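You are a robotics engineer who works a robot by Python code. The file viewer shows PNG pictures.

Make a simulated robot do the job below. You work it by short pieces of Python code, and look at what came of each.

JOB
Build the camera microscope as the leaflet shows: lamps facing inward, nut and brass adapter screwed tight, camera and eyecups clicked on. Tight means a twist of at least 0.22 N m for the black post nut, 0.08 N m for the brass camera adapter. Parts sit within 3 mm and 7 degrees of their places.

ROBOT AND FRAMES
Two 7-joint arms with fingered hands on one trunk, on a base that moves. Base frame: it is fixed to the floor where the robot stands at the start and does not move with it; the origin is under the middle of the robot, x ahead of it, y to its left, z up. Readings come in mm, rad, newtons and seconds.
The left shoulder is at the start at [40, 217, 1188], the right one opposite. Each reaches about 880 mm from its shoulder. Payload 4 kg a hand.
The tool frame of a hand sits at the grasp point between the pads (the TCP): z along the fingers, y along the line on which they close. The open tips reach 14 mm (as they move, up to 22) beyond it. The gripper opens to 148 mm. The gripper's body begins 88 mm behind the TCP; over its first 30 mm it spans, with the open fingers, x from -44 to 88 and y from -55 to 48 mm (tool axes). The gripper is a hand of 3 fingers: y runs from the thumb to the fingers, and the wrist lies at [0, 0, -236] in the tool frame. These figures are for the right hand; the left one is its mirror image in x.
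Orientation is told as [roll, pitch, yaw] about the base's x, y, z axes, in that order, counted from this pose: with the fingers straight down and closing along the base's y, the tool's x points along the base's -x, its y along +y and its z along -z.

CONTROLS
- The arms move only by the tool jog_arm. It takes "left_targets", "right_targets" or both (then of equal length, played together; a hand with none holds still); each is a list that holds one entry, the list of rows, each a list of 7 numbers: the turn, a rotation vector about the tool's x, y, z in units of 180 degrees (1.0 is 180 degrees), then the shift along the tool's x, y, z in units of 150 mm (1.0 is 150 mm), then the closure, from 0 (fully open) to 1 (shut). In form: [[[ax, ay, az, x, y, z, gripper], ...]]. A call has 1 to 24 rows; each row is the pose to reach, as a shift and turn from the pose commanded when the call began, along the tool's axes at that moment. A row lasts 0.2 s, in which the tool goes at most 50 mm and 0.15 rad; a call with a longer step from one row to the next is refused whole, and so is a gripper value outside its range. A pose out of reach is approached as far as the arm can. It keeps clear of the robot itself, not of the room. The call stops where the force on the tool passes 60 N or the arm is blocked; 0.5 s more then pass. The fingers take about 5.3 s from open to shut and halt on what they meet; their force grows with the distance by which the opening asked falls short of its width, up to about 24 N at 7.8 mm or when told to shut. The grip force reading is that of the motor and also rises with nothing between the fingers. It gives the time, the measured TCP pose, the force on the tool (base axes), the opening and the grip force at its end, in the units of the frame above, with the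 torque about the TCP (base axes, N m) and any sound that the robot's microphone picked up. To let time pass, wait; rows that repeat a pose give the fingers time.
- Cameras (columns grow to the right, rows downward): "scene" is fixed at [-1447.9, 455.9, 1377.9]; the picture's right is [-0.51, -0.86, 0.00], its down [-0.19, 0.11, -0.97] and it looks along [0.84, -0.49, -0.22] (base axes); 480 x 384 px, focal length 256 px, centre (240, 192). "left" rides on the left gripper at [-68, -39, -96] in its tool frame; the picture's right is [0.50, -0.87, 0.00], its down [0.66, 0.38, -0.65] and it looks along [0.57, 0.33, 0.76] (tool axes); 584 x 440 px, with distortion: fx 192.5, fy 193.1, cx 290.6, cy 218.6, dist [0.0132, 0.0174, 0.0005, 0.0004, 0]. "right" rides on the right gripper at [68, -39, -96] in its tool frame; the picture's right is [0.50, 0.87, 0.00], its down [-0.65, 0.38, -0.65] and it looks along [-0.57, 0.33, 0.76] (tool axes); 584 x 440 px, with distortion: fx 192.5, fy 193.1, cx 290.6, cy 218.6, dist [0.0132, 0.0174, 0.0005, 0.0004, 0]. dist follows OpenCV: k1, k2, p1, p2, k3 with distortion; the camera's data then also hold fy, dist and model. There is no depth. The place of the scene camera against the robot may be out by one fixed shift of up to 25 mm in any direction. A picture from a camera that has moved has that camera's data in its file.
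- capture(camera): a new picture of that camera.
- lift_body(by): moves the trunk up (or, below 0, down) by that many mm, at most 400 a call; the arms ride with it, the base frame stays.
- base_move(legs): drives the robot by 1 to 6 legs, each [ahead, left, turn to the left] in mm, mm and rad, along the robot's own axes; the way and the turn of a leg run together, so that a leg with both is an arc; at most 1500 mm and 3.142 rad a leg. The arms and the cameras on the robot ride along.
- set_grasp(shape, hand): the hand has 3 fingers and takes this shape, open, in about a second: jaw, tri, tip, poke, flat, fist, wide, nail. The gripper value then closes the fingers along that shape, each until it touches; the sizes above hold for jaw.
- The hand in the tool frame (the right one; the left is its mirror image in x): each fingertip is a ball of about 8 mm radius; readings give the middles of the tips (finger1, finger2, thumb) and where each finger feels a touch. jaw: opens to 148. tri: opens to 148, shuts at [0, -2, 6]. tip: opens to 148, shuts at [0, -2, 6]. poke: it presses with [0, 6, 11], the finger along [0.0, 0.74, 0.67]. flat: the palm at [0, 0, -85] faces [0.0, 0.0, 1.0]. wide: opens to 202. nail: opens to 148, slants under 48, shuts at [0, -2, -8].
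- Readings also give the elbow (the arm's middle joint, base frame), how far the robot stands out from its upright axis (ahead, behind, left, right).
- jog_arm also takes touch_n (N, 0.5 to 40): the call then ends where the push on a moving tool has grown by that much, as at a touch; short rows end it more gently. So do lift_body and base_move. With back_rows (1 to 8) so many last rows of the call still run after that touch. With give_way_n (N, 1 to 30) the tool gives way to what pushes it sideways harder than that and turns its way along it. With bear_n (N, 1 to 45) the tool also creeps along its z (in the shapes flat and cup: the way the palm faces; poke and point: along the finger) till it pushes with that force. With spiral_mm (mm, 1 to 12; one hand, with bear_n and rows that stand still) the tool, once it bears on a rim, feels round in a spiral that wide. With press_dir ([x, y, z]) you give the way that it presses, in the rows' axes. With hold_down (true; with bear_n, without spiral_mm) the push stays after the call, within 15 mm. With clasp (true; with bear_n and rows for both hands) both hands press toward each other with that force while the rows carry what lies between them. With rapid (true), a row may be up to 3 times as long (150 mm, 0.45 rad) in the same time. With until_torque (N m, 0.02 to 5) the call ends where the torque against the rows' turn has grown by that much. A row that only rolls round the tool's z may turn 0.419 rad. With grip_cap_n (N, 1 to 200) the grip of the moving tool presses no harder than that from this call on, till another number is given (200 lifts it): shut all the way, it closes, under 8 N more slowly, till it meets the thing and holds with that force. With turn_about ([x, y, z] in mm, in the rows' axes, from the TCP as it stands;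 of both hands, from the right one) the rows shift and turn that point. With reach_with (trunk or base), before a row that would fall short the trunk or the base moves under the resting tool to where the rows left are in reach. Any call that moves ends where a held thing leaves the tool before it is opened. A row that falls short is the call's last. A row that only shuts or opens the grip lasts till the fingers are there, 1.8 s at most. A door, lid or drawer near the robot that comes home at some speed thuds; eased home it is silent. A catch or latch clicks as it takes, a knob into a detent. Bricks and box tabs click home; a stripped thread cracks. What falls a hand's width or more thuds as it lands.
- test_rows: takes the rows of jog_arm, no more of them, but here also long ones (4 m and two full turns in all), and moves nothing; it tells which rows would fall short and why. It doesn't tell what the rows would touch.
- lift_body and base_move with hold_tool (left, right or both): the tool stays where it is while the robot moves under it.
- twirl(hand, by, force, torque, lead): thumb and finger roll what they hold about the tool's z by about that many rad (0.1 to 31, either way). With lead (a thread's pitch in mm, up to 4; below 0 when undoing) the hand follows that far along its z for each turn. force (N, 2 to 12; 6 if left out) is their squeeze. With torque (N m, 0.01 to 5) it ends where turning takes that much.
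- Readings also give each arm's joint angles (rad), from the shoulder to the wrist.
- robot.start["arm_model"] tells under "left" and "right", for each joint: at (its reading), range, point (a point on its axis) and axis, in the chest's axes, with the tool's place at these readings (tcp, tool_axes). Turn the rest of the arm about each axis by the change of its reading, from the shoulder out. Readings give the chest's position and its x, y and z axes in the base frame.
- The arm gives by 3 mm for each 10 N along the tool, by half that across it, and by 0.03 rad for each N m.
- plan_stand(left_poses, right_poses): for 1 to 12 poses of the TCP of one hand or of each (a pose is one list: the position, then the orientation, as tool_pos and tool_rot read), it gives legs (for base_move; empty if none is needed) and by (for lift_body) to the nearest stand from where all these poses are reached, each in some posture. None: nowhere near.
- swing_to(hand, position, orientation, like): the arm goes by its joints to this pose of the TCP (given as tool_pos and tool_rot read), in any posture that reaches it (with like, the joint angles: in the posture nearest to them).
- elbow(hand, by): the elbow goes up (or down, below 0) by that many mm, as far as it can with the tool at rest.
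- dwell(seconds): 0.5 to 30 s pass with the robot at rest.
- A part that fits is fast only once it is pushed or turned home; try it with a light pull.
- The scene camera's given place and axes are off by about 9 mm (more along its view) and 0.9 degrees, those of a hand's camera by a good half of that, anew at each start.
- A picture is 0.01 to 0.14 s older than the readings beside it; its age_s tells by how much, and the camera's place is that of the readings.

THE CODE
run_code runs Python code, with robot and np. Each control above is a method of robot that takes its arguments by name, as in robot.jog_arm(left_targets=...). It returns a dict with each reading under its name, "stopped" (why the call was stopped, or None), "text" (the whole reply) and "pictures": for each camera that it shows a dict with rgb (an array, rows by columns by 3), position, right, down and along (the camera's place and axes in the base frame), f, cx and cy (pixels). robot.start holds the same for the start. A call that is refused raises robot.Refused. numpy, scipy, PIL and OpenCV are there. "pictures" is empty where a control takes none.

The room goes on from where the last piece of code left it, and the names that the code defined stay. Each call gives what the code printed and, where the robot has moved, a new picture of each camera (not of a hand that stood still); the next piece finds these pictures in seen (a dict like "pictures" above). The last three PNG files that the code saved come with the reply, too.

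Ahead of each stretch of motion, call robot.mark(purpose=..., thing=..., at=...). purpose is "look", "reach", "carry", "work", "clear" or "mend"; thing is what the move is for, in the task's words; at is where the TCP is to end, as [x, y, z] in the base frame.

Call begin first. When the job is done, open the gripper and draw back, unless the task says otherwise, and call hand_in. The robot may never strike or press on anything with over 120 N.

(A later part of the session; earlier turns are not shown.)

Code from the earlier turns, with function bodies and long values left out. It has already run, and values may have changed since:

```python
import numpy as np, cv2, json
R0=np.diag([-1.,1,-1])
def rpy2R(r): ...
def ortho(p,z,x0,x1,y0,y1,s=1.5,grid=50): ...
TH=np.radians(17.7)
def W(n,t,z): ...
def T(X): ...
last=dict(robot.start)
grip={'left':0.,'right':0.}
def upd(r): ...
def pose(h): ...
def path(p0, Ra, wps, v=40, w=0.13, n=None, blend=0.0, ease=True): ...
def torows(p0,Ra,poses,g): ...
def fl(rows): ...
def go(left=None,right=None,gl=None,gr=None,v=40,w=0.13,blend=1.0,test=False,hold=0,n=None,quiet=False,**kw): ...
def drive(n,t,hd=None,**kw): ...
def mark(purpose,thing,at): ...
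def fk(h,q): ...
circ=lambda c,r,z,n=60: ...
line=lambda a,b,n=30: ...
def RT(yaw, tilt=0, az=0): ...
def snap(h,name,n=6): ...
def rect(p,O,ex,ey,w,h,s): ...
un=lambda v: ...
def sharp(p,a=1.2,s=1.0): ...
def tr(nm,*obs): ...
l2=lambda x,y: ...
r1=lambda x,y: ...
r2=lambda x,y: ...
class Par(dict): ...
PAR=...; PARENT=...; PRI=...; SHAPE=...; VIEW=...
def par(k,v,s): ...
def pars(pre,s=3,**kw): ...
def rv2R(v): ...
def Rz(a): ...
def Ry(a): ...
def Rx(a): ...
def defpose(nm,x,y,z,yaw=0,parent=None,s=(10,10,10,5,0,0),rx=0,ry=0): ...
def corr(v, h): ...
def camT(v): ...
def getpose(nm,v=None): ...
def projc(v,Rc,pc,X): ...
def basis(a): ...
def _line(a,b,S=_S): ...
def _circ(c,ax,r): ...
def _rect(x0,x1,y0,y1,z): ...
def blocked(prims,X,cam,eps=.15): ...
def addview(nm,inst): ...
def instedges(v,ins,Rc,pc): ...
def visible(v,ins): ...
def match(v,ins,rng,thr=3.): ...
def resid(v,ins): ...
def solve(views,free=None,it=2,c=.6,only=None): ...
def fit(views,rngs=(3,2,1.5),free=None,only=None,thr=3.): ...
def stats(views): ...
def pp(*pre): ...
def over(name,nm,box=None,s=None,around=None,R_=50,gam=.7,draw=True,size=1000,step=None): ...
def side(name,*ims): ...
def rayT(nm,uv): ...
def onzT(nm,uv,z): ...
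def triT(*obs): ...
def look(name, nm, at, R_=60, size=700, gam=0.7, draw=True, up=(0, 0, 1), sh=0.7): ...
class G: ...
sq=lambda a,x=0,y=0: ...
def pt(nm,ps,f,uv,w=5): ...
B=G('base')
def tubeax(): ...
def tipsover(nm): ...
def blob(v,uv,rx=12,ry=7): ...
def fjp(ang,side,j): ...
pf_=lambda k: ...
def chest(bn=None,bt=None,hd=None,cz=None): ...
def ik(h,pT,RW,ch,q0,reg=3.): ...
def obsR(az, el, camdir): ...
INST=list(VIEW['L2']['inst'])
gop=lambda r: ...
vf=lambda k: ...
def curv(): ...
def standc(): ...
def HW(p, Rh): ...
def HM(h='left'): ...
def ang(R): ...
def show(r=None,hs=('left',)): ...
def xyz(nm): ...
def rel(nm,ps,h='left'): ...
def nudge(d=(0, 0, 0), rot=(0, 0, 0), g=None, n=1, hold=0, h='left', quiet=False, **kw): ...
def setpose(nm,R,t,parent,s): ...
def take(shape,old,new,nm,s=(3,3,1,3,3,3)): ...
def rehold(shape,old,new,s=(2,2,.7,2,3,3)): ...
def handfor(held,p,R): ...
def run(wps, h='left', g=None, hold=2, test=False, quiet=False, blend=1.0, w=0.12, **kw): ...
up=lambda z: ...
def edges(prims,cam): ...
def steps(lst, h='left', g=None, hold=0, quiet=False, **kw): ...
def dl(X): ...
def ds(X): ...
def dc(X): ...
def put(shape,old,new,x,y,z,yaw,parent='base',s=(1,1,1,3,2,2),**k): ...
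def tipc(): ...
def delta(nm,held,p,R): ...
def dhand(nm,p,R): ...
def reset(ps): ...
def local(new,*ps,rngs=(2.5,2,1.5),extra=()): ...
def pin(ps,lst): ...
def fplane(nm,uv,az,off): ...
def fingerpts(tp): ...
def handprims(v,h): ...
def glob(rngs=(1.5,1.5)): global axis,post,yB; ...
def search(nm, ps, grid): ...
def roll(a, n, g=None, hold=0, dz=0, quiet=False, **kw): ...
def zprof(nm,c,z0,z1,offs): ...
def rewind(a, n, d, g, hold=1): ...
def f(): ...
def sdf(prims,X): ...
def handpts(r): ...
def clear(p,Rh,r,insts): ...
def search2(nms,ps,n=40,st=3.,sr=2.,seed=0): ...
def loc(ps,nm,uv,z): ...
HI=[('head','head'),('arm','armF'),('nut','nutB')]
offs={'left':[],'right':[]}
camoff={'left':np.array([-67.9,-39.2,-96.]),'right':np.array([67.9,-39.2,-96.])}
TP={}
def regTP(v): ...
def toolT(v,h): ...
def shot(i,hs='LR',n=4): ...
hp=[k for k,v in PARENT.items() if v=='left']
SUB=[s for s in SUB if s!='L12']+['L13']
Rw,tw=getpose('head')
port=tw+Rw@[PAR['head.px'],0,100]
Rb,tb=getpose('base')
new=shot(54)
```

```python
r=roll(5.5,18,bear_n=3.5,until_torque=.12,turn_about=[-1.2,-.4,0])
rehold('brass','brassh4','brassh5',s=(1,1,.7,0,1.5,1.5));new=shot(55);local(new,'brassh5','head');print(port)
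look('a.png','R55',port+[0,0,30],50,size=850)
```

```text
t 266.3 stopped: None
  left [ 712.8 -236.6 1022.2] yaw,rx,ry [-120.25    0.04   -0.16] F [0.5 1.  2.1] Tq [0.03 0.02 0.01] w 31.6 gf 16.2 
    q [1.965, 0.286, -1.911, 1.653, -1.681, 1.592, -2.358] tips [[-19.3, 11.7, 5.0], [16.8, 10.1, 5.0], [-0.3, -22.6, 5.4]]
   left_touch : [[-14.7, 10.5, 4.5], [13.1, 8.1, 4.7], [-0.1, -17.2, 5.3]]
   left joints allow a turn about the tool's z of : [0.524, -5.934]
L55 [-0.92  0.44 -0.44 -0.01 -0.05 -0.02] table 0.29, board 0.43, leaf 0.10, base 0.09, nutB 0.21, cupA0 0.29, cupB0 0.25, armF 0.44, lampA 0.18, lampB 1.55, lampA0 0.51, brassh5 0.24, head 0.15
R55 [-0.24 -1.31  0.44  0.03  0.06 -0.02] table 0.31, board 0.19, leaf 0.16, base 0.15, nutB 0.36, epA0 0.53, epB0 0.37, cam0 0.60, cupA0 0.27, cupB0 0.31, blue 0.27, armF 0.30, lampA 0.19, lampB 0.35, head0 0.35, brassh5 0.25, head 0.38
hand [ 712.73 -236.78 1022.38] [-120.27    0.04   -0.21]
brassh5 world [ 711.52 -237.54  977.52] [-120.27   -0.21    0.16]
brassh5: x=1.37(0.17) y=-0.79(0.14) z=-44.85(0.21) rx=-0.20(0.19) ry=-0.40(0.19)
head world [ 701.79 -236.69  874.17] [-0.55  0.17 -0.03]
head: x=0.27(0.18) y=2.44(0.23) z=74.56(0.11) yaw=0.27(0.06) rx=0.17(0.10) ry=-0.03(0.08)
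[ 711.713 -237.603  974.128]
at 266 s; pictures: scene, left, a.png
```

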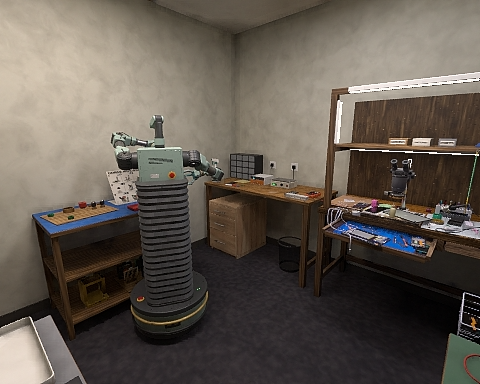

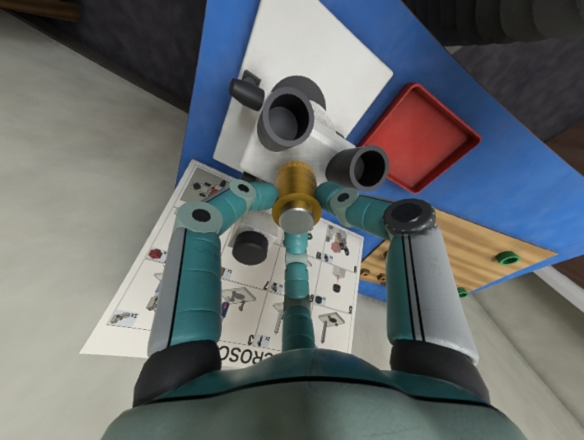

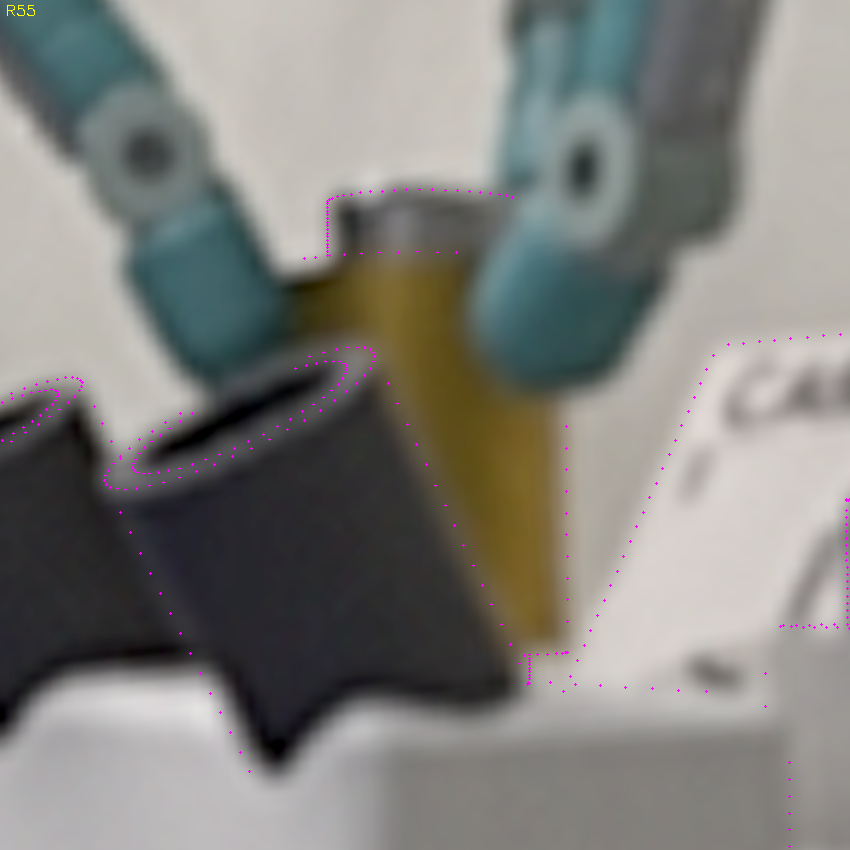

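```python
def rewind(a,n,d,g,lift=4):
    p,R=pose('left');grip['left']=g
    wt=np.ones(n);wt[0]=.3;wt[-1]=.4;u=list(np.cumsum(wt)/wt.sum())+[1.];zz=[lift]*(n-2)+[lift*.5,0,0]
    r=upd(robot.jog_arm(left_targets=fl([[0,0,-a*x/np.pi,*(R.T@W(*(np.array(d)+up(z)))/150),g] for x,z in zip(u,zz)])));return r
cnt=[55];curb=['brassh5'];gap=[3.5]
def regrip(a=5.45,cap=10):
    r=nudge(g=gop(29.7),quiet=True)
    if last['left_grip_width']<39: r=nudge(quiet=True,hold=1)
    r=rewind(a,16,(0,0,0),gop(29.7))
    if r['stopped']: show(r);return False
    cnt[0]+=1;nm='brassS%d'%cnt[0];put('brass',curb[0],nm,PAR['head.px'],0,PAR['head.z1']+gap[0],0,'head',s=(.5,.5,2,0,.5,.5));curb[0]=nm
    new=shot(cnt[0]);local(new,nm,'head');gap[0]=PAR[nm+':z']-PAR['head.z1'];print('GAP',gap[0])
    d,_=dhand(new[0],xyz(nm)+up(45),0);print(d)
    if np.abs(d).max()>4: return False
    r=nudge(d*.7,g=1,hold=3,grip_cap_n=cap);return True
for i in range(2):
    if not regrip() or gap[0]<1.7: break
    r=roll(5.45,18,dz=1.,until_torque=.1);gap[0]-=1
    if r['stopped']: break
```

```text
Traceback (most recent call last):
  File "code99", line 18, in <module>
    if not regrip() or gap[0]<1.7: break
           ~~~~~~^^
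  File "code99", line 10, in regrip
    r=rewind(a,16,(0,0,0),gop(29.7))
  File "code99", line 5, in rewind
    r=upd(robot.jog_arm(left_targets=fl([[0,0,-a*x/np.pi,*(R.T@W(*(np.array(d)+up(z)))/150),g] for x,z in zip(u,zz)])));return r
          ~~~~~~~~~~~~~^^^^^^^^^^^^^^^^^^^^^^^^^^^^^^^^^^^^^^^^^^^^^^^^^^^^^^^^^^^^^^^^^^^^^^^^^^^^^^^^^^^^^^^^^^^^^^^
Refused: row 15 steps farther than a row can; nothing moved
at 268 s; pictures: scene, left
```

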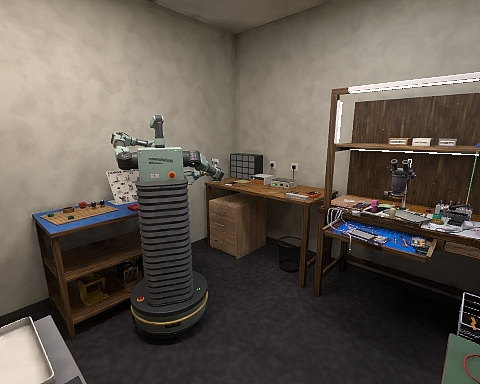

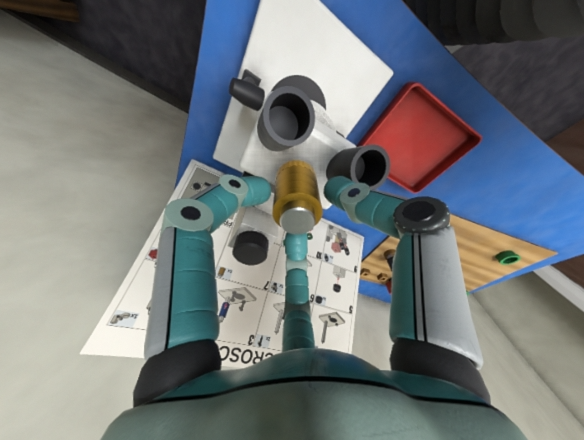

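```python
def rewind(a,n,d,g,lift=4):
    p,R=pose('left');grip['left']=g
    wt=np.ones(n);wt[0]=.3;wt[-1]=.35;u=list(np.cumsum(wt)/wt.sum())+[1.];zz=[lift]*(n-1)+[0,0]
    r=upd(robot.jog_arm(left_targets=fl([[0,0,-a*x/np.pi,*(R.T@W(*(np.array(d)+up(z)))/150),g] for x,z in zip(u,zz)])));return r
def regrip(a=5.45,cap=10):
    if last['left_grip_width']<39: r=nudge(g=gop(29.7),quiet=True)
    if last['left_grip_width']<39: show(r);return False
    r=rewind(a,16,(0,0,0),gop(29.7))
    if r['stopped']: show(r);return False
    cnt[0]+=1;nm='brassS%d'%cnt[0];put('brass',curb[0],nm,PAR['head.px'],0,PAR['head.z1']+gap[0],0,'head',s=(.5,.5,2,0,.5,.5));curb[0]=nm
    new=shot(cnt[0]);local(new,nm,'head');gap[0]=PAR[nm+':z']-PAR['head.z1'];print('GAP',gap[0])
    d,_=dhand(new[0],xyz(nm)+up(45),0);print(d)
    if np.abs(d).max()>4: return False
    r=nudge(d*.7,g=1,hold=3,grip_cap_n=cap);return True
for i in range(2):
    if not regrip() or gap[0]<1.7: break
    r=roll(5.45,18,dz=1.,until_torque=.1);gap[0]-=1
    if r['stopped']: break
```

```text
L56 [-0.72  0.18 -0.84 -0.01  0.03 -0.14] table 0.20, board 0.10, leaf 0.09, base 0.09, nutB 0.24, epA0 0.08, armF 0.36, lampA 0.51, lampB 0.28, lampA0 0.14, lampB0 0.17, brassS56 0.19, head 0.10
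R56 [-0.12 -1.31  0.14  0.06  0.08 -0.  ] table 0.31, board 0.18, leaf 0.20, base 0.16, nutB 0.33, epA0 0.55, epB0 0.40, cam0 0.57, cupA0 0.29, cupB0 0.30, blue 0.33, armF 0.31, lampA 0.24, lampB 0.33, head0 0.38, brassS56 0.16, head 0.39
hand [ 712.36 -236.43 1021.29] [-167.94    0.02    0.16]
brassS56 world [ 711.58 -237.52  977.44] [-0.67  0.    0.27]
brassS56: x=9.70(0.14) y=0.03(0.13) z=103.27(0.21) rx=0.03(0.18) ry=0.23(0.17)
head world [ 701.81 -237.5   874.17] [-0.67 -0.03  0.04]
head: x=0.30(0.15) y=1.64(0.26) z=74.56(0.10) yaw=0.14(0.06) rx=-0.03(0.12) ry=0.04(0.07)
GAP 3.5491950027993937
[-0.783 -1.096  1.154]
t 273.5 stopped: None
  left [ 711.9 -237.  1020.8] yaw,rx,ry [-167.91   -0.19    0.08] F [ 0.1 -0.1 -0.2] Tq [-0.01 -0.02  0.01] w 31.3 gf 7.1 
    q [1.752, 0.326, -1.597, 1.655, -2.026, 1.93, 3.009] tips [[-20.3, 10.6, 5.1], [18.8, 11.5, 4.3], [0.0, -21.4, 5.1]]
   left_mean force : [-0.05, 0.04, 0.2]
   left_touch : [[-14.6, 9.4, 4.7], [13.8, 7.8, 5.1], [1.2, -17.1, 4.2]]
   right_mean force : [0.01, 0.04, 0.15]
   left joints allow a turn about the tool's z of : [5.934, -0.524]
t 277.7 stopped: None
  left [ 711.4 -236.9 1020.5] yaw,rx,ry [-120.13    0.28   -0.09] F [1.4 1.2 0.3] Tq [ 0.   -0.05  0.04] w 30.1 gf 8.9 
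    q [1.969, 0.281, -1.92, 1.651, -1.672, 1.583, -2.354] tips [[-18.8, 10.5, 5.1], [18.5, 11.2, 6.3], [0.0, -21.4, 5.1]]
   left_touch : [[-13.5, 7.7, 6.0], [14.7, 8.4, 6.2], [0.9, -17.0, 4.9]]
   left joints allow a turn about the tool's z of : [0.524, -5.934]
L57 [-0.57  1.08 -1.01  0.1   0.07 -0.01] table 0.19, board 0.10, leaf 0.09, base 0.09, nutB 0.25, epA0 0.10, armF 0.34, lampA 0.45, lampB 0.30, lampA0 0.20, lampB0 0.17, brassS57 0.23, head 0.12
R57 [-0.1  -1.21  0.31  0.05  0.07 -0.  ] table 0.28, board 0.17, leaf 0.20, base 0.16, nutB 0.32, epA0 0.53, epB0 0.35, cam0 0.65, cupA0 0.29, cupB0 0.30, blue 0.27, armF 0.29, lampA 0.22, lampB 0.35, head0 0.35, brassS57 0.19, head 0.33
hand [ 711.59 -237.68 1021.06] [-168.09    0.11   -0.23]
brassS57 world [ 712.2  -237.45  976.07] [-1.88 -0.01  0.23]
brassS57: x=9.74(0.14) y=-0.00(0.13) z=102.00(0.21) rx=0.03(0.18) ry=0.15(0.17)
head world [ 702.32 -237.22  874.08] [-1.88 -0.05  0.09]
head: x=0.80(0.14) y=1.92(0.24) z=74.47(0.10) yaw=-1.07(0.06) rx=-0.05(0.11) ry=0.08(0.07)
GAP 2.279898425046909
[0.614 0.226 0.002]
t 284.6 stopped: None
  left [ 712.9 -237.6 1019.9] yaw,rx,ry [-168.2     0.     -0.29] F [-0.2  0.1  0.4] Tq [-0.03  0.01  0.01] w 28.7 gf 9.9 
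    q [1.768, 0.325, -1.623, 1.658, -2.004, 1.901, 3.021] tips [[-18.2, 11.1, 5.5], [17.6, 10.5, 6.2], [0.4, -22.8, 5.8]]
   left_mean force : [0.3, -0.19, -0.1]
   left_touch : [[-14.3, 7.8, 4.9], [13.3, 8.5, 6.0], [0.0, -16.8, 6.3]]
   right_mean force : [0.19, 0.18, 0.06]
   left joints allow a turn about the tool's z of : [5.934, 0.0]
t 289.2 stopped: None
  left [ 713.2 -237.7 1018.3] yaw,rx,ry [-120.24   -0.01   -0.13] F [ 1.  -2.2  0. ] Tq [-0.03 -0.02  0.02] w 28.7 gf 9.8 
    q [1.97, 0.284, -1.925, 1.656, -1.669, 1.573, -2.349] tips [[-18.2, 11.1, 5.5], [17.6, 10.5, 6.2], [-0.5, -23.1, 6.1]]
   left_touch : [[-14.6, 8.6, 6.0], [13.3, 7.8, 5.6], [0.8, -17.1, 5.4]]
   left joints allow a turn about the tool's z of : [0.524, -5.934]
at 289 s; pictures: scene, left
```

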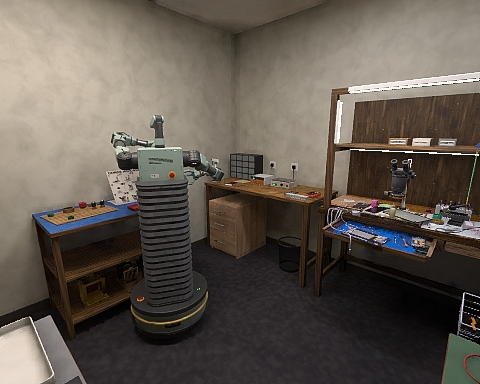

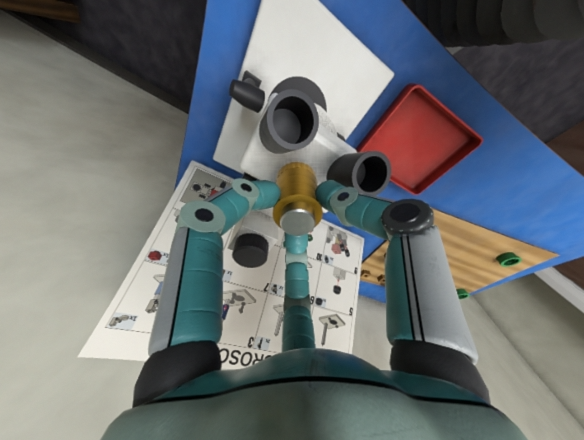

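```python
if regrip(5.4,12):
    r=roll(5.3,24,dz=1.,until_torque=.07);gap[0]-=1
```

```text
L58 [-0.06  0.23 -1.5  -0.03  0.14 -0.09] table 0.18, board 0.09, leaf 0.08, base 0.09, nutB 0.21, armF 0.39, lampA 1.01, lampB 0.29, lampA0 0.21, brassS58 0.21, head 0.10
R58 [-0.2  -1.29  0.19  0.06  0.07 -0.02] table 0.31, board 0.19, leaf 0.19, base 0.15, nutB 0.31, epA0 0.51, epB0 0.42, cam0 0.51, cupA0 0.30, cupB0 0.29, blue 0.33, armF 0.27, lampA 0.22, lampB 0.31, head0 0.33, brassS58 0.20, head 0.36
hand [ 712.29 -237.09 1019.22] [-170.81    0.2     0.12]
brassS58 world [ 711.9  -237.16  974.82] [-2.57  0.01  0.26]
brassS58: x=9.74(0.13) y=0.08(0.12) z=100.66(0.21) rx=0.09(0.18) ry=0.23(0.17)
head world [ 702.11 -236.95  874.17] [-2.57 -0.08  0.03]
head: x=0.59(0.15) y=2.19(0.24) z=74.56(0.10) yaw=-1.75(0.06) rx=-0.09(0.11) ry=0.03(0.07)
GAP 0.9336258304717688
[-0.389 -0.07   0.606]
t 296.3 stopped: None
  left [ 712.3 -237.7 1019.3] yaw,rx,ry [-170.95    0.15    0.14] F [-1.4  2.5  0.3] Tq [0.03 0.   0.  ] w 29.2 gf 8.7 
    q [1.78, 0.321, -1.646, 1.651, -1.977, 1.88, 2.972] tips [[-19.8, 11.5, 5.0], [18.3, 11.5, 6.1], [0.6, -22.2, 6.2]]
   left_mean force : [-0.41, 1.29, 0.05]
   left_touch : [[-15.2, 8.6, 5.3], [13.2, 7.8, 5.7], [-1.2, -15.3, 5.7]]
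   right_mean force : [-0.42, 0.02, 0.22]
   left joints allow a turn about the tool's z of : [5.934, -0.524]
t 299.3 stopped: stopped in row 13 (left hand): the torque grew by the amount asked; the commanded pose is now the measured one
  left [ 713.3 -239.  1019.6] yaw,rx,ry [48.32  0.29 -0.02] F [-1.9 -1.   0.7] Tq [ 0.02  0.04 -0.03] w 29.1 gf 12.3 
    q [1.899, 0.298, -1.824, 1.648, -1.78, 1.684, 0.569] tips [[-21.6, 7.9, 4.7], [19.0, 11.4, 4.4], [0.1, -20.7, 4.5]]
   left_touch : [[-16.5, 7.5, 5.5], [12.9, 9.5, 4.9], [-1.6, -16.8, 4.3]]
   left joints allow a turn about the tool's z of : [3.491, -2.967]
   stopped in row 13 (left hand) : the torque grew by the amount asked; the commanded pose is now the measured one
at 299 s; pictures: scene, left
```

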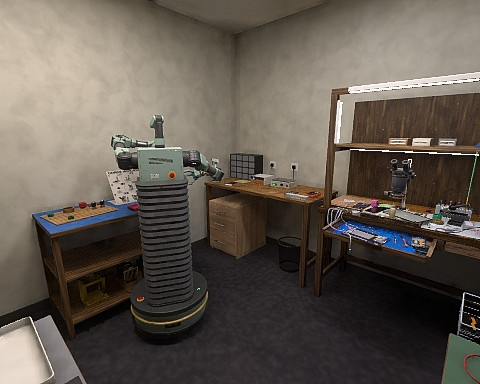

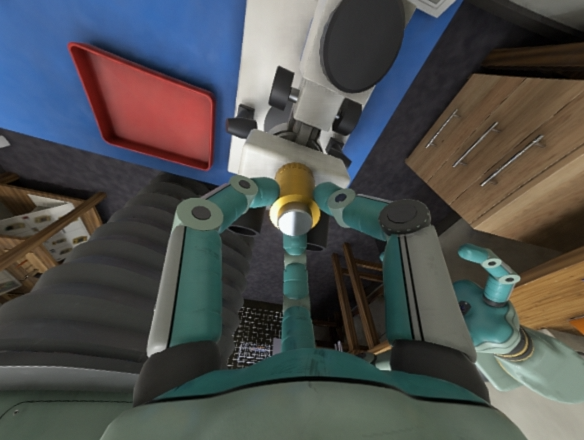

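```python
def measb():
    cnt[0]+=1;nm='brassS%d'%cnt[0];put('brass',curb[0],nm,PAR['head.px'],0,PAR['head.z1']+max(gap[0],0),0,'head',s=(.5,.5,2,0,.5,.5));curb[0]=nm
    new=shot(cnt[0]);local(new,nm,'head');gap[0]=PAR[nm+':z']-PAR['head.z1'];print('GAP',gap[0])
    R,t=getpose('left',VIEW[new[0]]);print(clear(t,R,22.5,HI),rel(new[0],nm)[1]);return new
new=measb()
side('a.png',over(None,new[0],(240,130,360,260),7),look(None,new[1],port+[0,0,30],50,size=850))
```

```text
L59 [-0.34  1.37 -0.57 -0.1   0.08 -0.22] table 0.10, base 0.18, nutB 0.29, blue 0.66, armF 0.30, lampA 0.23, lampB 0.23, brassS59 0.13, head 0.29
R59 [-0.18 -1.17  0.21  0.05  0.05 -0.01] table 0.36, board 0.17, leaf 0.17, base 0.15, nutB 0.30, epA0 0.51, epB0 0.36, cam0 0.67, cupA0 0.30, cupB0 0.29, blue 0.33, armF 0.32, lampA 0.22, lampB 0.32, head0 0.34, brassS59 0.29, head 0.38
hand [ 712.9  -238.45 1018.88] [48.1   0.18  0.05]
brassS59 world [ 713.   -237.03  974.32] [-1.74 -0.15 -0.05]
brassS59: x=10.33(0.16) y=-0.14(0.14) z=100.27(0.25) rx=0.12(0.21) ry=-0.25(0.22)
head world [ 702.33 -237.04  874.09] [-1.74 -0.27  0.21]
head: x=0.81(0.24) y=2.10(0.26) z=74.48(0.13) yaw=-0.92(0.13) rx=-0.27(0.16) ry=0.20(0.17)
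GAP 0.5421996622709031
[25.1, 7.4, 25.8, 114.9, 98.4] [  1.044   0.744 -44.569]
at 299 s; pictures: a.png
```

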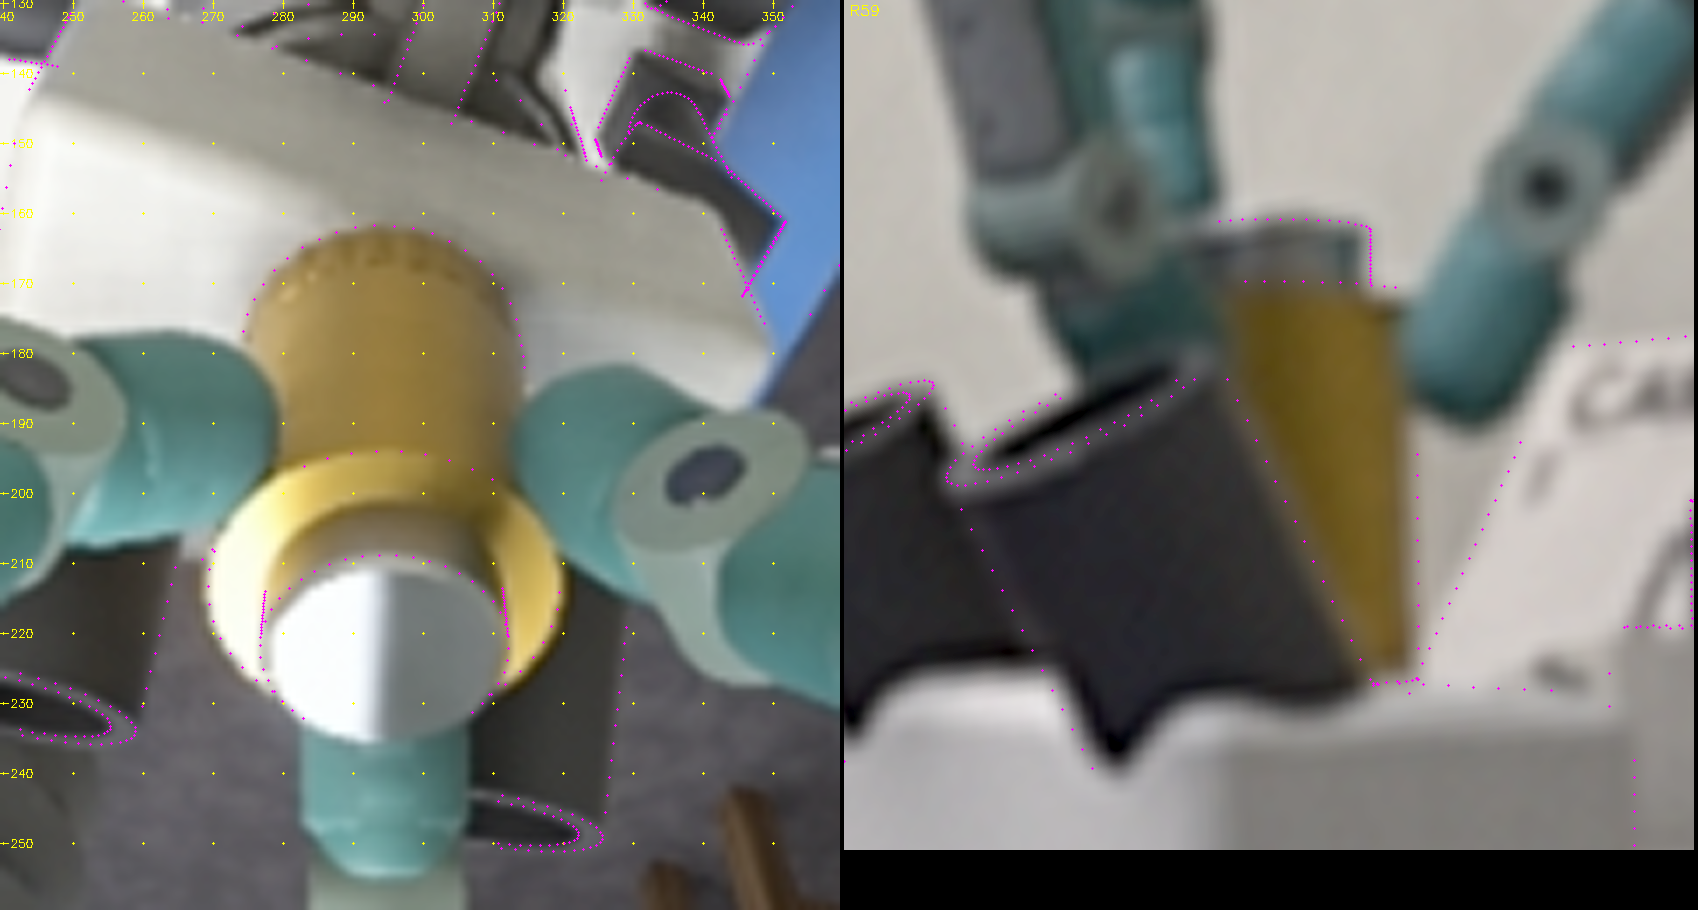

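```python
r=roll(2.7,24,dz=.4,until_torque=.1)
print([upd(robot.dwell(seconds=.5))['left_torque'][2] for i in range(2)])
gap[0]=0.2;new=measb()
```

```text
t 300.7 stopped: stopped in row 5 (left hand): the torque grew by the amount asked; the commanded pose is now the measured one
  left [ 713.1 -237.7 1017. ] yaw,rx,ry [35.6   0.59 -0.14] F [ 0.3 -0.9  1.2] Tq [0.04 0.04 0.1 ] w 29.1 gf 11.9 
    q [1.908, 0.297, -1.838, 1.648, -1.768, 1.676, 0.347] tips [[-18.9, 12.3, 5.1], [19.9, 9.7, 4.5], [0.1, -20.7, 4.5]]
   left_touch : [[-14.1, 10.4, 5.0], [15.4, 8.2, 5.0], [0.4, -14.9, 4.8]]
   left joints allow a turn about the tool's z of : [3.316, -3.142]
   stopped in row 5 (left hand) : the torque grew by the amount asked; the commanded pose is now the measured one
[0.05, 0.13]
L60 [-0.44 -0.44 -1.24 -0.11  0.08  0.05] table 0.09, board 0.51, base 0.21, nutB 0.15, armF 0.30, lampA 0.36, lampB 0.33, brassS60 0.15, head 0.41
R60 [-0.2  -1.22  0.17  0.06  0.06 -0.02] table 0.30, board 0.18, leaf 0.20, base 0.16, nutB 0.32, epA0 0.52, epB0 0.39, cam0 0.76, cupA0 0.31, cupB0 0.30, blue 0.33, armF 0.27, lampA 0.22, lampB 0.32, head0 0.35, brassS60 0.22, head 0.37
hand [ 712.57 -237.76 1018.6 ] [35.77  0.49 -0.06]
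brassS60 world [ 712.12 -236.68  974.25] [-3.54 -0.1  -0.2 ]
brassS60: x=10.21(0.17) y=-0.02(0.15) z=100.29(0.25) rx=0.03(0.22) ry=-0.42(0.22)
head world [ 701.54 -236.22  874.  ] [-3.54 -0.1   0.22]
head: x=0.01(0.25) y=2.91(0.26) z=74.39(0.13) yaw=-2.72(0.16) rx=-0.11(0.17) ry=0.22(0.17)
GAP 0.5657968936464499
[25.3, 10.7, 25.6, 114.2, 98.3] [ -0.001   0.863 -44.353]
at 302 s; pictures: scene, left
```

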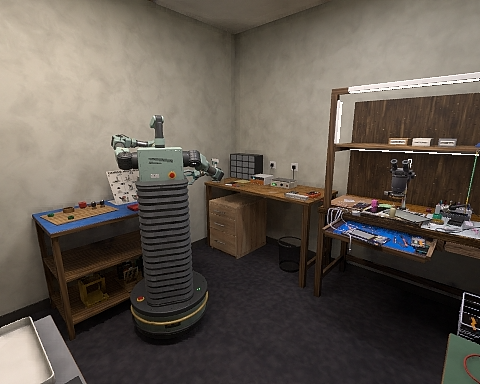

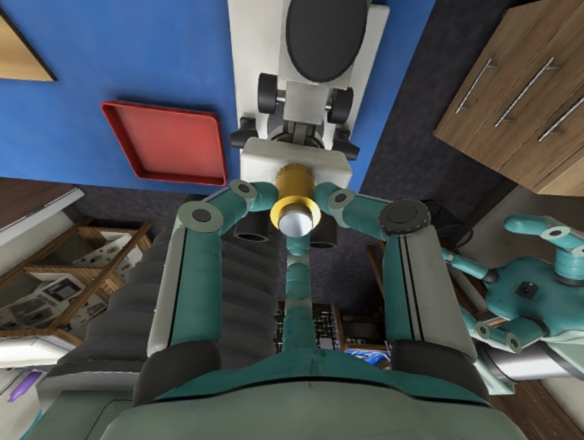

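```python
fa=[VIEW[n]['last']['left_torque'][2] for n in('L0','L1','L2','L3','L4','L5','L7','L10','L11','L12','L13','L15','L17','L18','L23','L28','L29','L31','L32','L35','L36','L37','L41','L42','L49','L50','L52','L53','L56','L57','L58')];print(np.mean(fa),np.std(fa))
def tq(n=8):
    x=[upd(robot.dwell(seconds=.5))['left_torque'][2] for i in range(n)];print(x,np.mean(x).round(3));return np.mean(x)
tq(6)
```

```text
-0.00032258064516128994 0.022502167776251983
[0.2, 0.18, 0.21, 0.23, 0.24, 0.23] 0.215
at 305 s; pictures: scene
```

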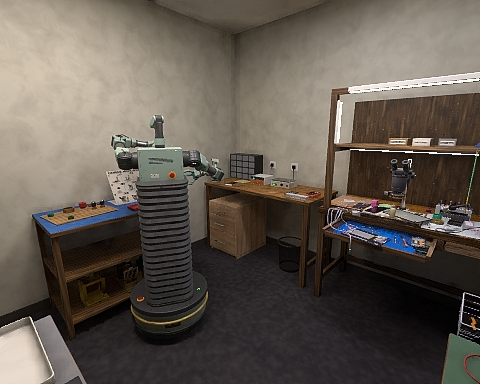

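```python
extra={k:v for k,v in last.items() if k not in robot.start};tt=last['text']
mark('clear','brass camera adapter',pose('left')[0]+up(50))
r=nudge(g=gop(30))
print(extra);print(tt)
new=measb()
side('a.png',over(None,new[0],(240,100,360,260),6),look(None,new[1],port+[0,0,30],50,size=850))
```

```text
t 305.9 stopped: None
  left [ 713.1 -237.2 1016.5] yaw,rx,ry [35.37  0.56 -0.09] F [-0.2  0.1 -0.4] Tq [ 0.01 -0.    0.03] w 43.8 gf 0.0 
    q [1.908, 0.295, -1.838, 1.648, -1.768, 1.676, 0.346] tips [[-24.3, 15.1, 5.8], [25.9, 14.8, 5.6], [-0.2, -28.8, 6.2]]
   left_mean force : [-0.11, -0.99, 0.9]
   right_mean force : [0.04, -0.52, -0.05]
   left joints allow a turn about the tool's z of : [3.316, -3.142]
{'right hand out of reach, approached as far as the arm can': 'row 10 (row 10: joint 5, 7 at its end (1 is at the shoulder); short by 3.0 mm and 0.017 rad)', "left joints allow a turn about the tool's z of": [3.316, -3.142], "right joints allow a turn about the tool's z of": [1.571, -4.363], 'left_mean force': [-0.56, -2.3, 1.34], 'left_touch': [[-14.4, 10.4, 5.3], [13.3, 7.6, 5.7], [-0.1, -14.6, 4.9]], 'right_mean force': [0.27, 0.05, -0.03], 'stopped in row 9 (left hand)': "the force on the tool changed by as much as was asked; the commanded pose now lies on the row's line, as far along as the tool got", 'stopped in row 5 (left hand)': 'the torque grew by the amount asked; the commanded pose is now the measured one', 'fingers rolled': 12.008, 'strokes': 7, 'stopped in row 15 (left hand)': 'the torque grew by the amount asked; the commanded pose is now the measured one', 'stopped in row 13 (left hand)': 'the torque grew by the amount asked; the commanded pose is now the measured one'}
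t: 304.8
left_tool_pos: [751.8, -10.6, 1017.0]
left_tool_rot: [0.007, -0.007, 0.933]
left_ft_force: [-0.1, -2.2, 2.1]
left_mean force: [-0.56, -2.3, 1.34]
left_torque: [0.02, -0.02, 0.23]
left_grip_width: 28.9
left_finger_force: 12.5
left_shape: jaw
left_fingertips: [[-18.9, 12.3, 5.1], [19.0, 10.0, 5.4], [0.1, -20.7, 4.5]]
left_touch: [[-14.4, 10.4, 5.3], [13.3, 7.6, 5.7], [-0.1, -14.6, 4.9]]
left_joint angles: [1.908, 0.295, -1.838, 1.648, -1.768, 1.676, 0.353]
left_elbow: [696.4, 262.4, 1298.2]
right_tool_pos: [729.7, -235.6, 973.0]
right_tool_rot: [1.372, 0.514, -0.105]
right_ft_force: [-0.2, -0.7, -0.3]
right_mean force: [0.27, 0.05, -0.03]
right_torque: [-0.03, -0.02, 0.03]
right_grip_width: 106.2
right_finger_force: 0.2
right_shape: jaw
right_fingertips: [[52.9, 31.6, 6.0], [-53.0, 30.1, 6.7], [-0.1, -62.4, 6.0]]
right_joint angles: [0.918, 0.705, -0.801, 1.094, -1.377, 1.95, 1.477]
right_elbow: [446.4, -432.2, 1025.6]
trunk travel left (down, up): [-357.0, 149.0]
robot x, y, heading: [261.2, 56.7, -0.218]
stands out: [629.0, 276.0, 360.0, 516.0]
chest position: [267.5, 53.9, 1186.1]
chest axes: [[0.9765, -0.2156, -0.0049], [0.2156, 0.9765, 0.0016], [0.0044, -0.0026, 1.0]]
L61 [-0.93  0.9  -0.75 -0.07 -0.01  0.02] table 0.08, board 0.52, base 0.24, nutB 0.17, armF 0.29, lampA 0.32, lampB 0.28, brassS61 0.18, head 0.33
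R61 [-0.23 -1.17  0.14  0.06  0.05 -0.01] table 0.37, board 0.17, leaf 0.19, base 0.16, nutB 0.33, epA0 0.53, epB0 0.35, cam0 0.67, cupA0 0.29, cupB0 0.30, blue 0.32, armF 0.30, lampA 0.22, lampB 0.33, head0 0.32, brassS61 0.21, head 0.34
hand [ 712.8  -237.01 1018.05] [35.39  0.48 -0.1 ]
brassS61 world [ 712.08 -236.71  974.21] [-4.   -0.05 -0.18]
brassS61: x=10.30(0.15) y=-0.23(0.14) z=100.22(0.21) rx=0.20(0.20) ry=-0.24(0.20)
head world [ 701.68 -236.17  874.  ] [-4.   -0.23  0.08]
head: x=0.15(0.23) y=2.96(0.24) z=74.39(0.12) yaw=-3.18(0.13) rx=-0.23(0.15) ry=0.07(0.15)
GAP 0.49216977845202337
[25.0, 10.9, 25.0, 113.7, 97.9] [ -0.695   0.401 -43.844]
at 306 s; pictures: scene, left, a.png
```

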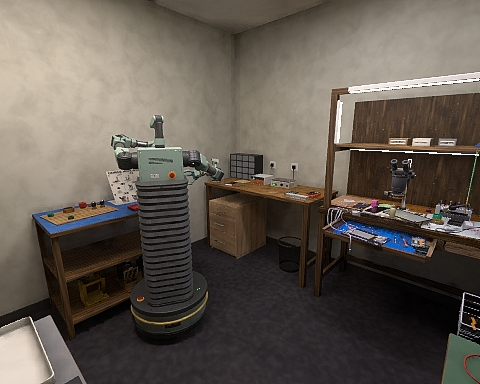

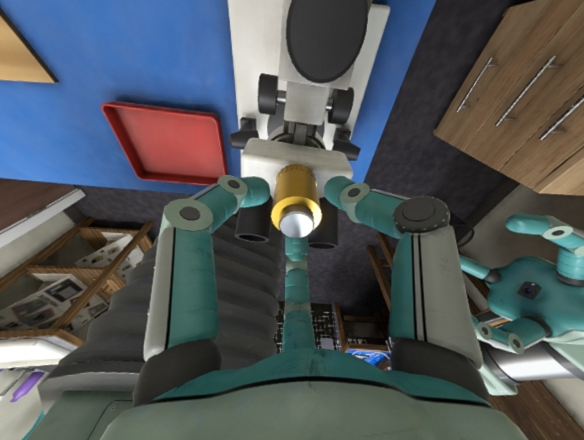

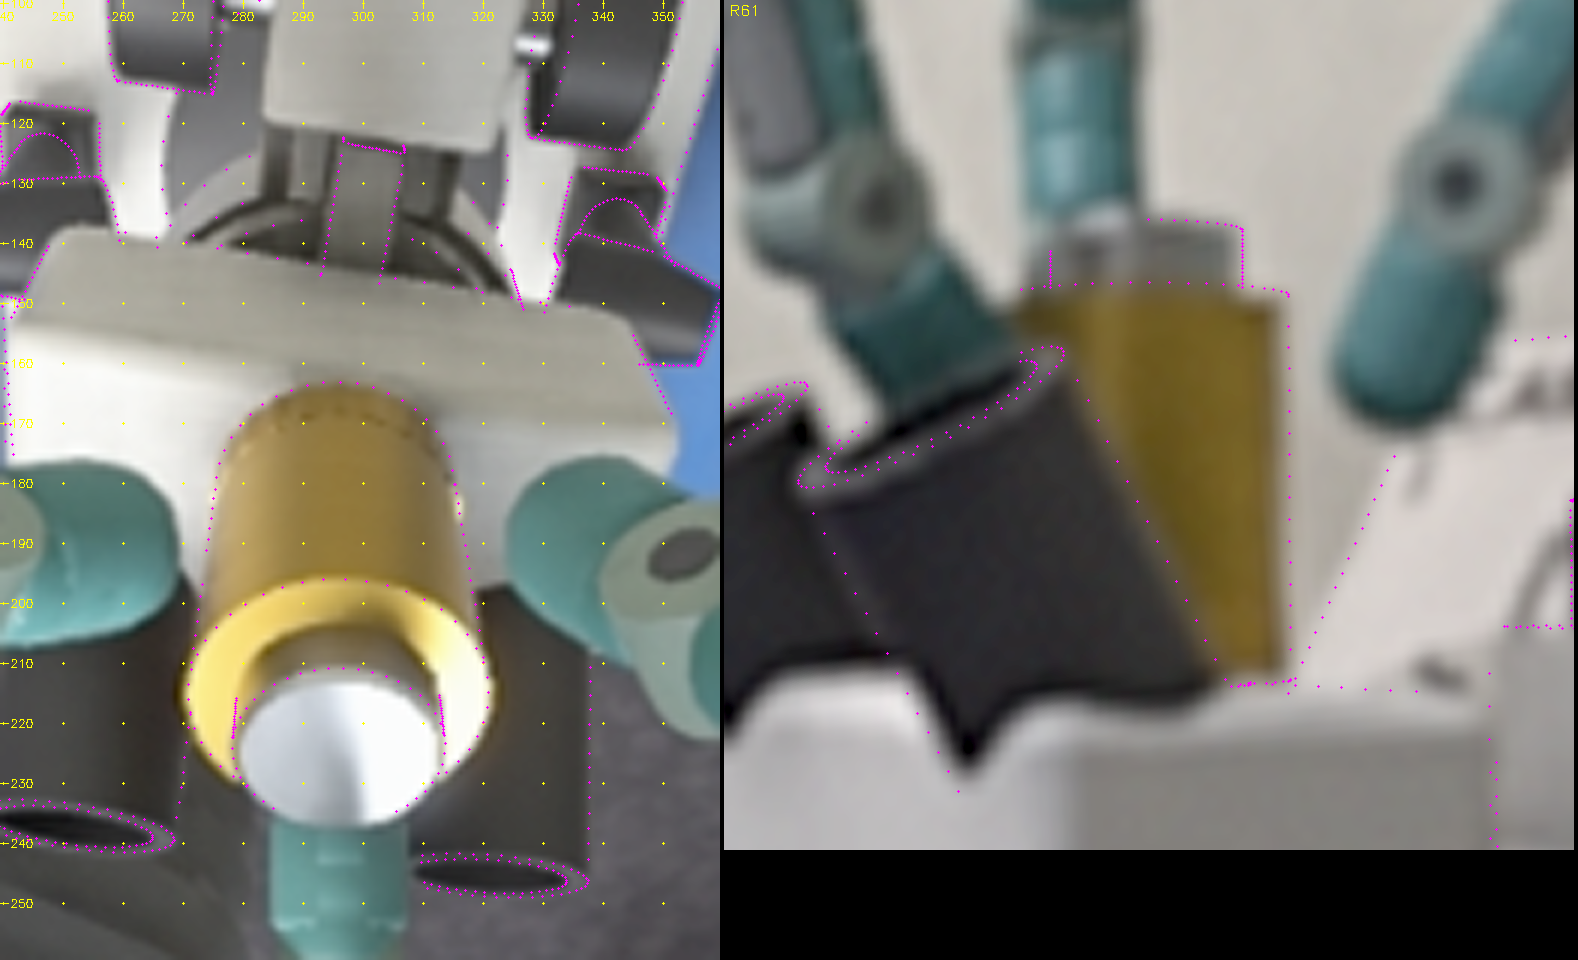

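```python
import inspect
print(HM())
print(INST)
print(list(SHAPE.keys()))
```

```text
<lambda> (r)
(array([ 713.115, -237.197, 1016.5  ]), array([[ 0.815, -0.579, -0.002],
       [ 0.579,  0.815, -0.01 ],
       [ 0.007,  0.007,  1.   ]]))
[('table', 'table'), ('board', 'board'), ('leaf', 'leaf'), ('base', 'base'), ('nut', 'nutB'), ('ep', 'epA0'), ('ep', 'epB0'), ('cam', 'cam0'), ('cup', 'cupA0'), ('cup', 'cupB0'), ('brass', 'brassS61'), ('blue', 'blue'), ('arm', 'armF'), ('head', 'head'), ('lamp', 'lampA'), ('lamp', 'lampB'), ('lholder', 'lampA0'), ('lholder', 'lampB0'), ('hholder', 'head0')]
['table', 'board', 'leaf', 'base', 'nut', 'ep', 'cam', 'cup', 'brass', 'blue', 'arm', 'head', 'lamp', 'lholder', 'hholder']
at 306 s; pictures: none, as the robot has not moved
```

```python
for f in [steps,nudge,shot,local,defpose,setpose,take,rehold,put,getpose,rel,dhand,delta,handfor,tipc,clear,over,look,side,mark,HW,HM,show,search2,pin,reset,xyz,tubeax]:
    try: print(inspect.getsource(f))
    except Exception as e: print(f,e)
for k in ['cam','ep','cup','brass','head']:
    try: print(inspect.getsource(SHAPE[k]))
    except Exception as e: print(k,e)
pp('cam');pp('ep');pp('cup');pp('brass.');pp('head')
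import os;print(os.getcwd(),len(os.listdir('.')))
```

```text
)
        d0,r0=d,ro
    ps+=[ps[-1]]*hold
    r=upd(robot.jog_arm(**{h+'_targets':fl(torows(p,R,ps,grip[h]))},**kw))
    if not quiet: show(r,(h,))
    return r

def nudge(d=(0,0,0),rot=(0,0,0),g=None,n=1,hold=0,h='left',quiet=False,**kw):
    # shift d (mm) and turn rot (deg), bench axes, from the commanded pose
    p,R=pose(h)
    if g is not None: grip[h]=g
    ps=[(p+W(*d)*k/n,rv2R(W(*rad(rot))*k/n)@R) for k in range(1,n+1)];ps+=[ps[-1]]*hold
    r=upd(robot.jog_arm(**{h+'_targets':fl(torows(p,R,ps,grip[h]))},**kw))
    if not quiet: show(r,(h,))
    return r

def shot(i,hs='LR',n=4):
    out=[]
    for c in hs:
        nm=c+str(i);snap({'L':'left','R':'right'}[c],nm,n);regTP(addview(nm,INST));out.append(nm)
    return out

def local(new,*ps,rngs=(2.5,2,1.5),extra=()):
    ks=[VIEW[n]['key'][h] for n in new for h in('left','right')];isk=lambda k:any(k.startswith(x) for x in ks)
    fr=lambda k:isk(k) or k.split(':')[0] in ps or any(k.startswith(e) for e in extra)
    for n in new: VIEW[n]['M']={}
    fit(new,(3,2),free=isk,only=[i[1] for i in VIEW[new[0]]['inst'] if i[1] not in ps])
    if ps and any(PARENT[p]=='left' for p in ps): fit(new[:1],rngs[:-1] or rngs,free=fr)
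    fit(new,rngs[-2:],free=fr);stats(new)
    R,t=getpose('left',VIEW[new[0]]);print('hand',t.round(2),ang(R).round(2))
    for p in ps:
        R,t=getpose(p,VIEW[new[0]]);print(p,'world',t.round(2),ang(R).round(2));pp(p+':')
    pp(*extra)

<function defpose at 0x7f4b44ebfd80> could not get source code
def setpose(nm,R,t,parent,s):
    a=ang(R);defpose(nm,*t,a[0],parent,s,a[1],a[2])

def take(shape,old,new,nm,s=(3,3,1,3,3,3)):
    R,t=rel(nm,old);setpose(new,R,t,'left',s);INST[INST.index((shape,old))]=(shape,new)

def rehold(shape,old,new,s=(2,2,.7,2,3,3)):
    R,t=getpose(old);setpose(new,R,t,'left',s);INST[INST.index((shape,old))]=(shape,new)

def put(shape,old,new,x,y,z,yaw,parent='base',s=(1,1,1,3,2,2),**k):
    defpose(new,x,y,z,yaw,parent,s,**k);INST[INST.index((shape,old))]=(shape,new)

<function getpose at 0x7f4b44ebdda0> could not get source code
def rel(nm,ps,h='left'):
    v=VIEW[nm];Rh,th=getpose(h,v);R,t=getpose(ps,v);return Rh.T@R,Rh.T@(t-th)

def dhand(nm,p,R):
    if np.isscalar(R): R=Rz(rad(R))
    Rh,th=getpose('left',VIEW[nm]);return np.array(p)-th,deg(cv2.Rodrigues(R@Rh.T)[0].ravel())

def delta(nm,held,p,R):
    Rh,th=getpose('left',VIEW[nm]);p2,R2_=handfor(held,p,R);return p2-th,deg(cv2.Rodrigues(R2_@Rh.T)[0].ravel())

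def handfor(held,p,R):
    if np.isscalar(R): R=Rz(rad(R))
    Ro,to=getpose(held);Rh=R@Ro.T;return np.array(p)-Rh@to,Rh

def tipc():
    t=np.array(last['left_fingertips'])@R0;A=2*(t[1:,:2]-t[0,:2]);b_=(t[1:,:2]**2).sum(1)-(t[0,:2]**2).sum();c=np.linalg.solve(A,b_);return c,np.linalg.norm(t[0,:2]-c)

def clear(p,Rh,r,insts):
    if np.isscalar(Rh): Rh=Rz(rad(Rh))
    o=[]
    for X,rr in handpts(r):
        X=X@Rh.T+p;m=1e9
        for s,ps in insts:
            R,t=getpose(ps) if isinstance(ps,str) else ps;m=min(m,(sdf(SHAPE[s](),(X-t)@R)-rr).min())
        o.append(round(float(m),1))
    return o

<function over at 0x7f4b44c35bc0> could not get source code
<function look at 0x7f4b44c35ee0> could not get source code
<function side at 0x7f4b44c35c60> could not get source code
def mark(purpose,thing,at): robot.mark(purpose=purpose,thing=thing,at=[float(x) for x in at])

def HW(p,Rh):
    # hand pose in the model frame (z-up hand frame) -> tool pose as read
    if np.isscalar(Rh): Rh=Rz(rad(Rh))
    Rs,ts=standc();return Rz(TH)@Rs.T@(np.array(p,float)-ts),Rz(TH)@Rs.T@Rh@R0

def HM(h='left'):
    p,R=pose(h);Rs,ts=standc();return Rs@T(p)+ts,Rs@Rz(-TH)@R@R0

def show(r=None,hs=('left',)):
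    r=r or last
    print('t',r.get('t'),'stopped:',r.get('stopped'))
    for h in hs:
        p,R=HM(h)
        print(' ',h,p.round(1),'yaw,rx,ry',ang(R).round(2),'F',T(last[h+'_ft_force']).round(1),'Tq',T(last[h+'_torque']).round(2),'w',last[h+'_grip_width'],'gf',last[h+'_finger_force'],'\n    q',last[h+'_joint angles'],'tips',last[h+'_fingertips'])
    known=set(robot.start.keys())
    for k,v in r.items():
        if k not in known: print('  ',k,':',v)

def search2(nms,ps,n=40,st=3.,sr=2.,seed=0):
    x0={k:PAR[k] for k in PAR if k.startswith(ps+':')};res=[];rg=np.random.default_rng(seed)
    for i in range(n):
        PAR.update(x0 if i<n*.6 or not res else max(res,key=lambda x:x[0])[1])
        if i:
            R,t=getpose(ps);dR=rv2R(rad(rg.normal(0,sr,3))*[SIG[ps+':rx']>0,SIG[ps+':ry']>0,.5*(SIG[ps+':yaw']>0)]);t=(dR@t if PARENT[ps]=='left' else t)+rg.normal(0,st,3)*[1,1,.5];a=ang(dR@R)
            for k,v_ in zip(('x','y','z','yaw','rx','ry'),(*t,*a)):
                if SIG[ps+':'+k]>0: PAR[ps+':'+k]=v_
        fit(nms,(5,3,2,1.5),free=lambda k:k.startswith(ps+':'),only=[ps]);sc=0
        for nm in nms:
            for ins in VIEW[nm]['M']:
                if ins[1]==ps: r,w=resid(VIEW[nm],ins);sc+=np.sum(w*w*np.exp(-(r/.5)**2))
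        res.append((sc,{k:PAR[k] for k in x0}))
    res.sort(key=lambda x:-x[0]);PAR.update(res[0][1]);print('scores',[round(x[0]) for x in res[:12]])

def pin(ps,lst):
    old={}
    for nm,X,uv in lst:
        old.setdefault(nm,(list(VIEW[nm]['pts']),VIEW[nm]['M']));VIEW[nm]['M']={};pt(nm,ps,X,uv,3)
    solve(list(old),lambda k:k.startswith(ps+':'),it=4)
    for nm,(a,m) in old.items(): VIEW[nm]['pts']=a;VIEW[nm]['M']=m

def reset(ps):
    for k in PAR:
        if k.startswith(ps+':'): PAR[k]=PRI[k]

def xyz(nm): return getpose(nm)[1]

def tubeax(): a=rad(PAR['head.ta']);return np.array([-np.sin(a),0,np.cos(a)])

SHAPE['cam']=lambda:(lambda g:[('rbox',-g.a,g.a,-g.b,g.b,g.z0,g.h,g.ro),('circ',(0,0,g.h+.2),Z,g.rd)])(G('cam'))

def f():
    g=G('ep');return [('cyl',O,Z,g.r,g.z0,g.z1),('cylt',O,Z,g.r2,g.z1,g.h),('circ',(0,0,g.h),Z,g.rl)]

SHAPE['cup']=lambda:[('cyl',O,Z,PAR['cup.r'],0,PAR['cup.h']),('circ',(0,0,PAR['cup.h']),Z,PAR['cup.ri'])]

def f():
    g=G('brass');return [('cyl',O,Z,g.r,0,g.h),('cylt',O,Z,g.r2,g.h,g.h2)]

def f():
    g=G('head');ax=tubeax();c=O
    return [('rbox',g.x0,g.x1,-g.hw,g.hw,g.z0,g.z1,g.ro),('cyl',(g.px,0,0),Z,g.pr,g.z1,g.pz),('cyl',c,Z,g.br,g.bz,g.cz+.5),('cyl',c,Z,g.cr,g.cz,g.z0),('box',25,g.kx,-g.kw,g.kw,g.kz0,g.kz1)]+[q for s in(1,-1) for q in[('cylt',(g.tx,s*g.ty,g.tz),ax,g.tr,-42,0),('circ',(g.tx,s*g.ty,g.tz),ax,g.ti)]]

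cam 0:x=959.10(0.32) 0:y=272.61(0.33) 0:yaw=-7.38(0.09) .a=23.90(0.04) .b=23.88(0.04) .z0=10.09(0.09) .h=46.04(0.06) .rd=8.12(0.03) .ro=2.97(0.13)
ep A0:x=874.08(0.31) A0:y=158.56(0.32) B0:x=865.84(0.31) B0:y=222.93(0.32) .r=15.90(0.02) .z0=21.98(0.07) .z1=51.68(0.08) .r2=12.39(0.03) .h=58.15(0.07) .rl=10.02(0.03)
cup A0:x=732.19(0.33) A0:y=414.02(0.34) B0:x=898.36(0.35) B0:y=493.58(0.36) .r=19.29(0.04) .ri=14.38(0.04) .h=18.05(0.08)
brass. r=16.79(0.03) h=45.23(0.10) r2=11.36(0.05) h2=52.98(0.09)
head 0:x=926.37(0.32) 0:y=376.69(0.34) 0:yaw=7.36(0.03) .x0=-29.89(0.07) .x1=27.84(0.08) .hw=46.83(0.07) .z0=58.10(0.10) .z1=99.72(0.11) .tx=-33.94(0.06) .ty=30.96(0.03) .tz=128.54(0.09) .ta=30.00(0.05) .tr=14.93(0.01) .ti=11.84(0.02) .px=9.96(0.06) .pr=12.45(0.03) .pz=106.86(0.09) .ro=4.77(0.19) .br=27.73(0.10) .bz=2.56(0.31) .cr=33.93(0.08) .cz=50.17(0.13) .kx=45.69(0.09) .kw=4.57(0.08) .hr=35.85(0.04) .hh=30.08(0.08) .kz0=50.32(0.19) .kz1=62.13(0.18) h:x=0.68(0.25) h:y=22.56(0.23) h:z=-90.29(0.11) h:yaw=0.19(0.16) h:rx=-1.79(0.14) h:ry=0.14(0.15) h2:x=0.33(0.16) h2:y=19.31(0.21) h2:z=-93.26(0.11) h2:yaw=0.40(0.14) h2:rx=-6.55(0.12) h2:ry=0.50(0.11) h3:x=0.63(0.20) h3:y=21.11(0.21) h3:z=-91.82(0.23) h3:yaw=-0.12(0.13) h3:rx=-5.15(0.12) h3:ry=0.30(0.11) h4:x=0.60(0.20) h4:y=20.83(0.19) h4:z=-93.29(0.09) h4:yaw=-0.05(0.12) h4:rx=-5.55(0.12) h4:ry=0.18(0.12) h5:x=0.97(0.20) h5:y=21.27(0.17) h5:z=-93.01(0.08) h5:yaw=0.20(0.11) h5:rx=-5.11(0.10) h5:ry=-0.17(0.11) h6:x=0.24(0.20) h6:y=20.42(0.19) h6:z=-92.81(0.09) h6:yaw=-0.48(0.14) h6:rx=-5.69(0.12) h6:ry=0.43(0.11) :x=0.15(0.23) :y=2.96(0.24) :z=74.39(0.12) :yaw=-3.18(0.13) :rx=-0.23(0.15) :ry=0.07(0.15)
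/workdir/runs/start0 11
at 306 s; pictures: none, as the robot has not moved
```

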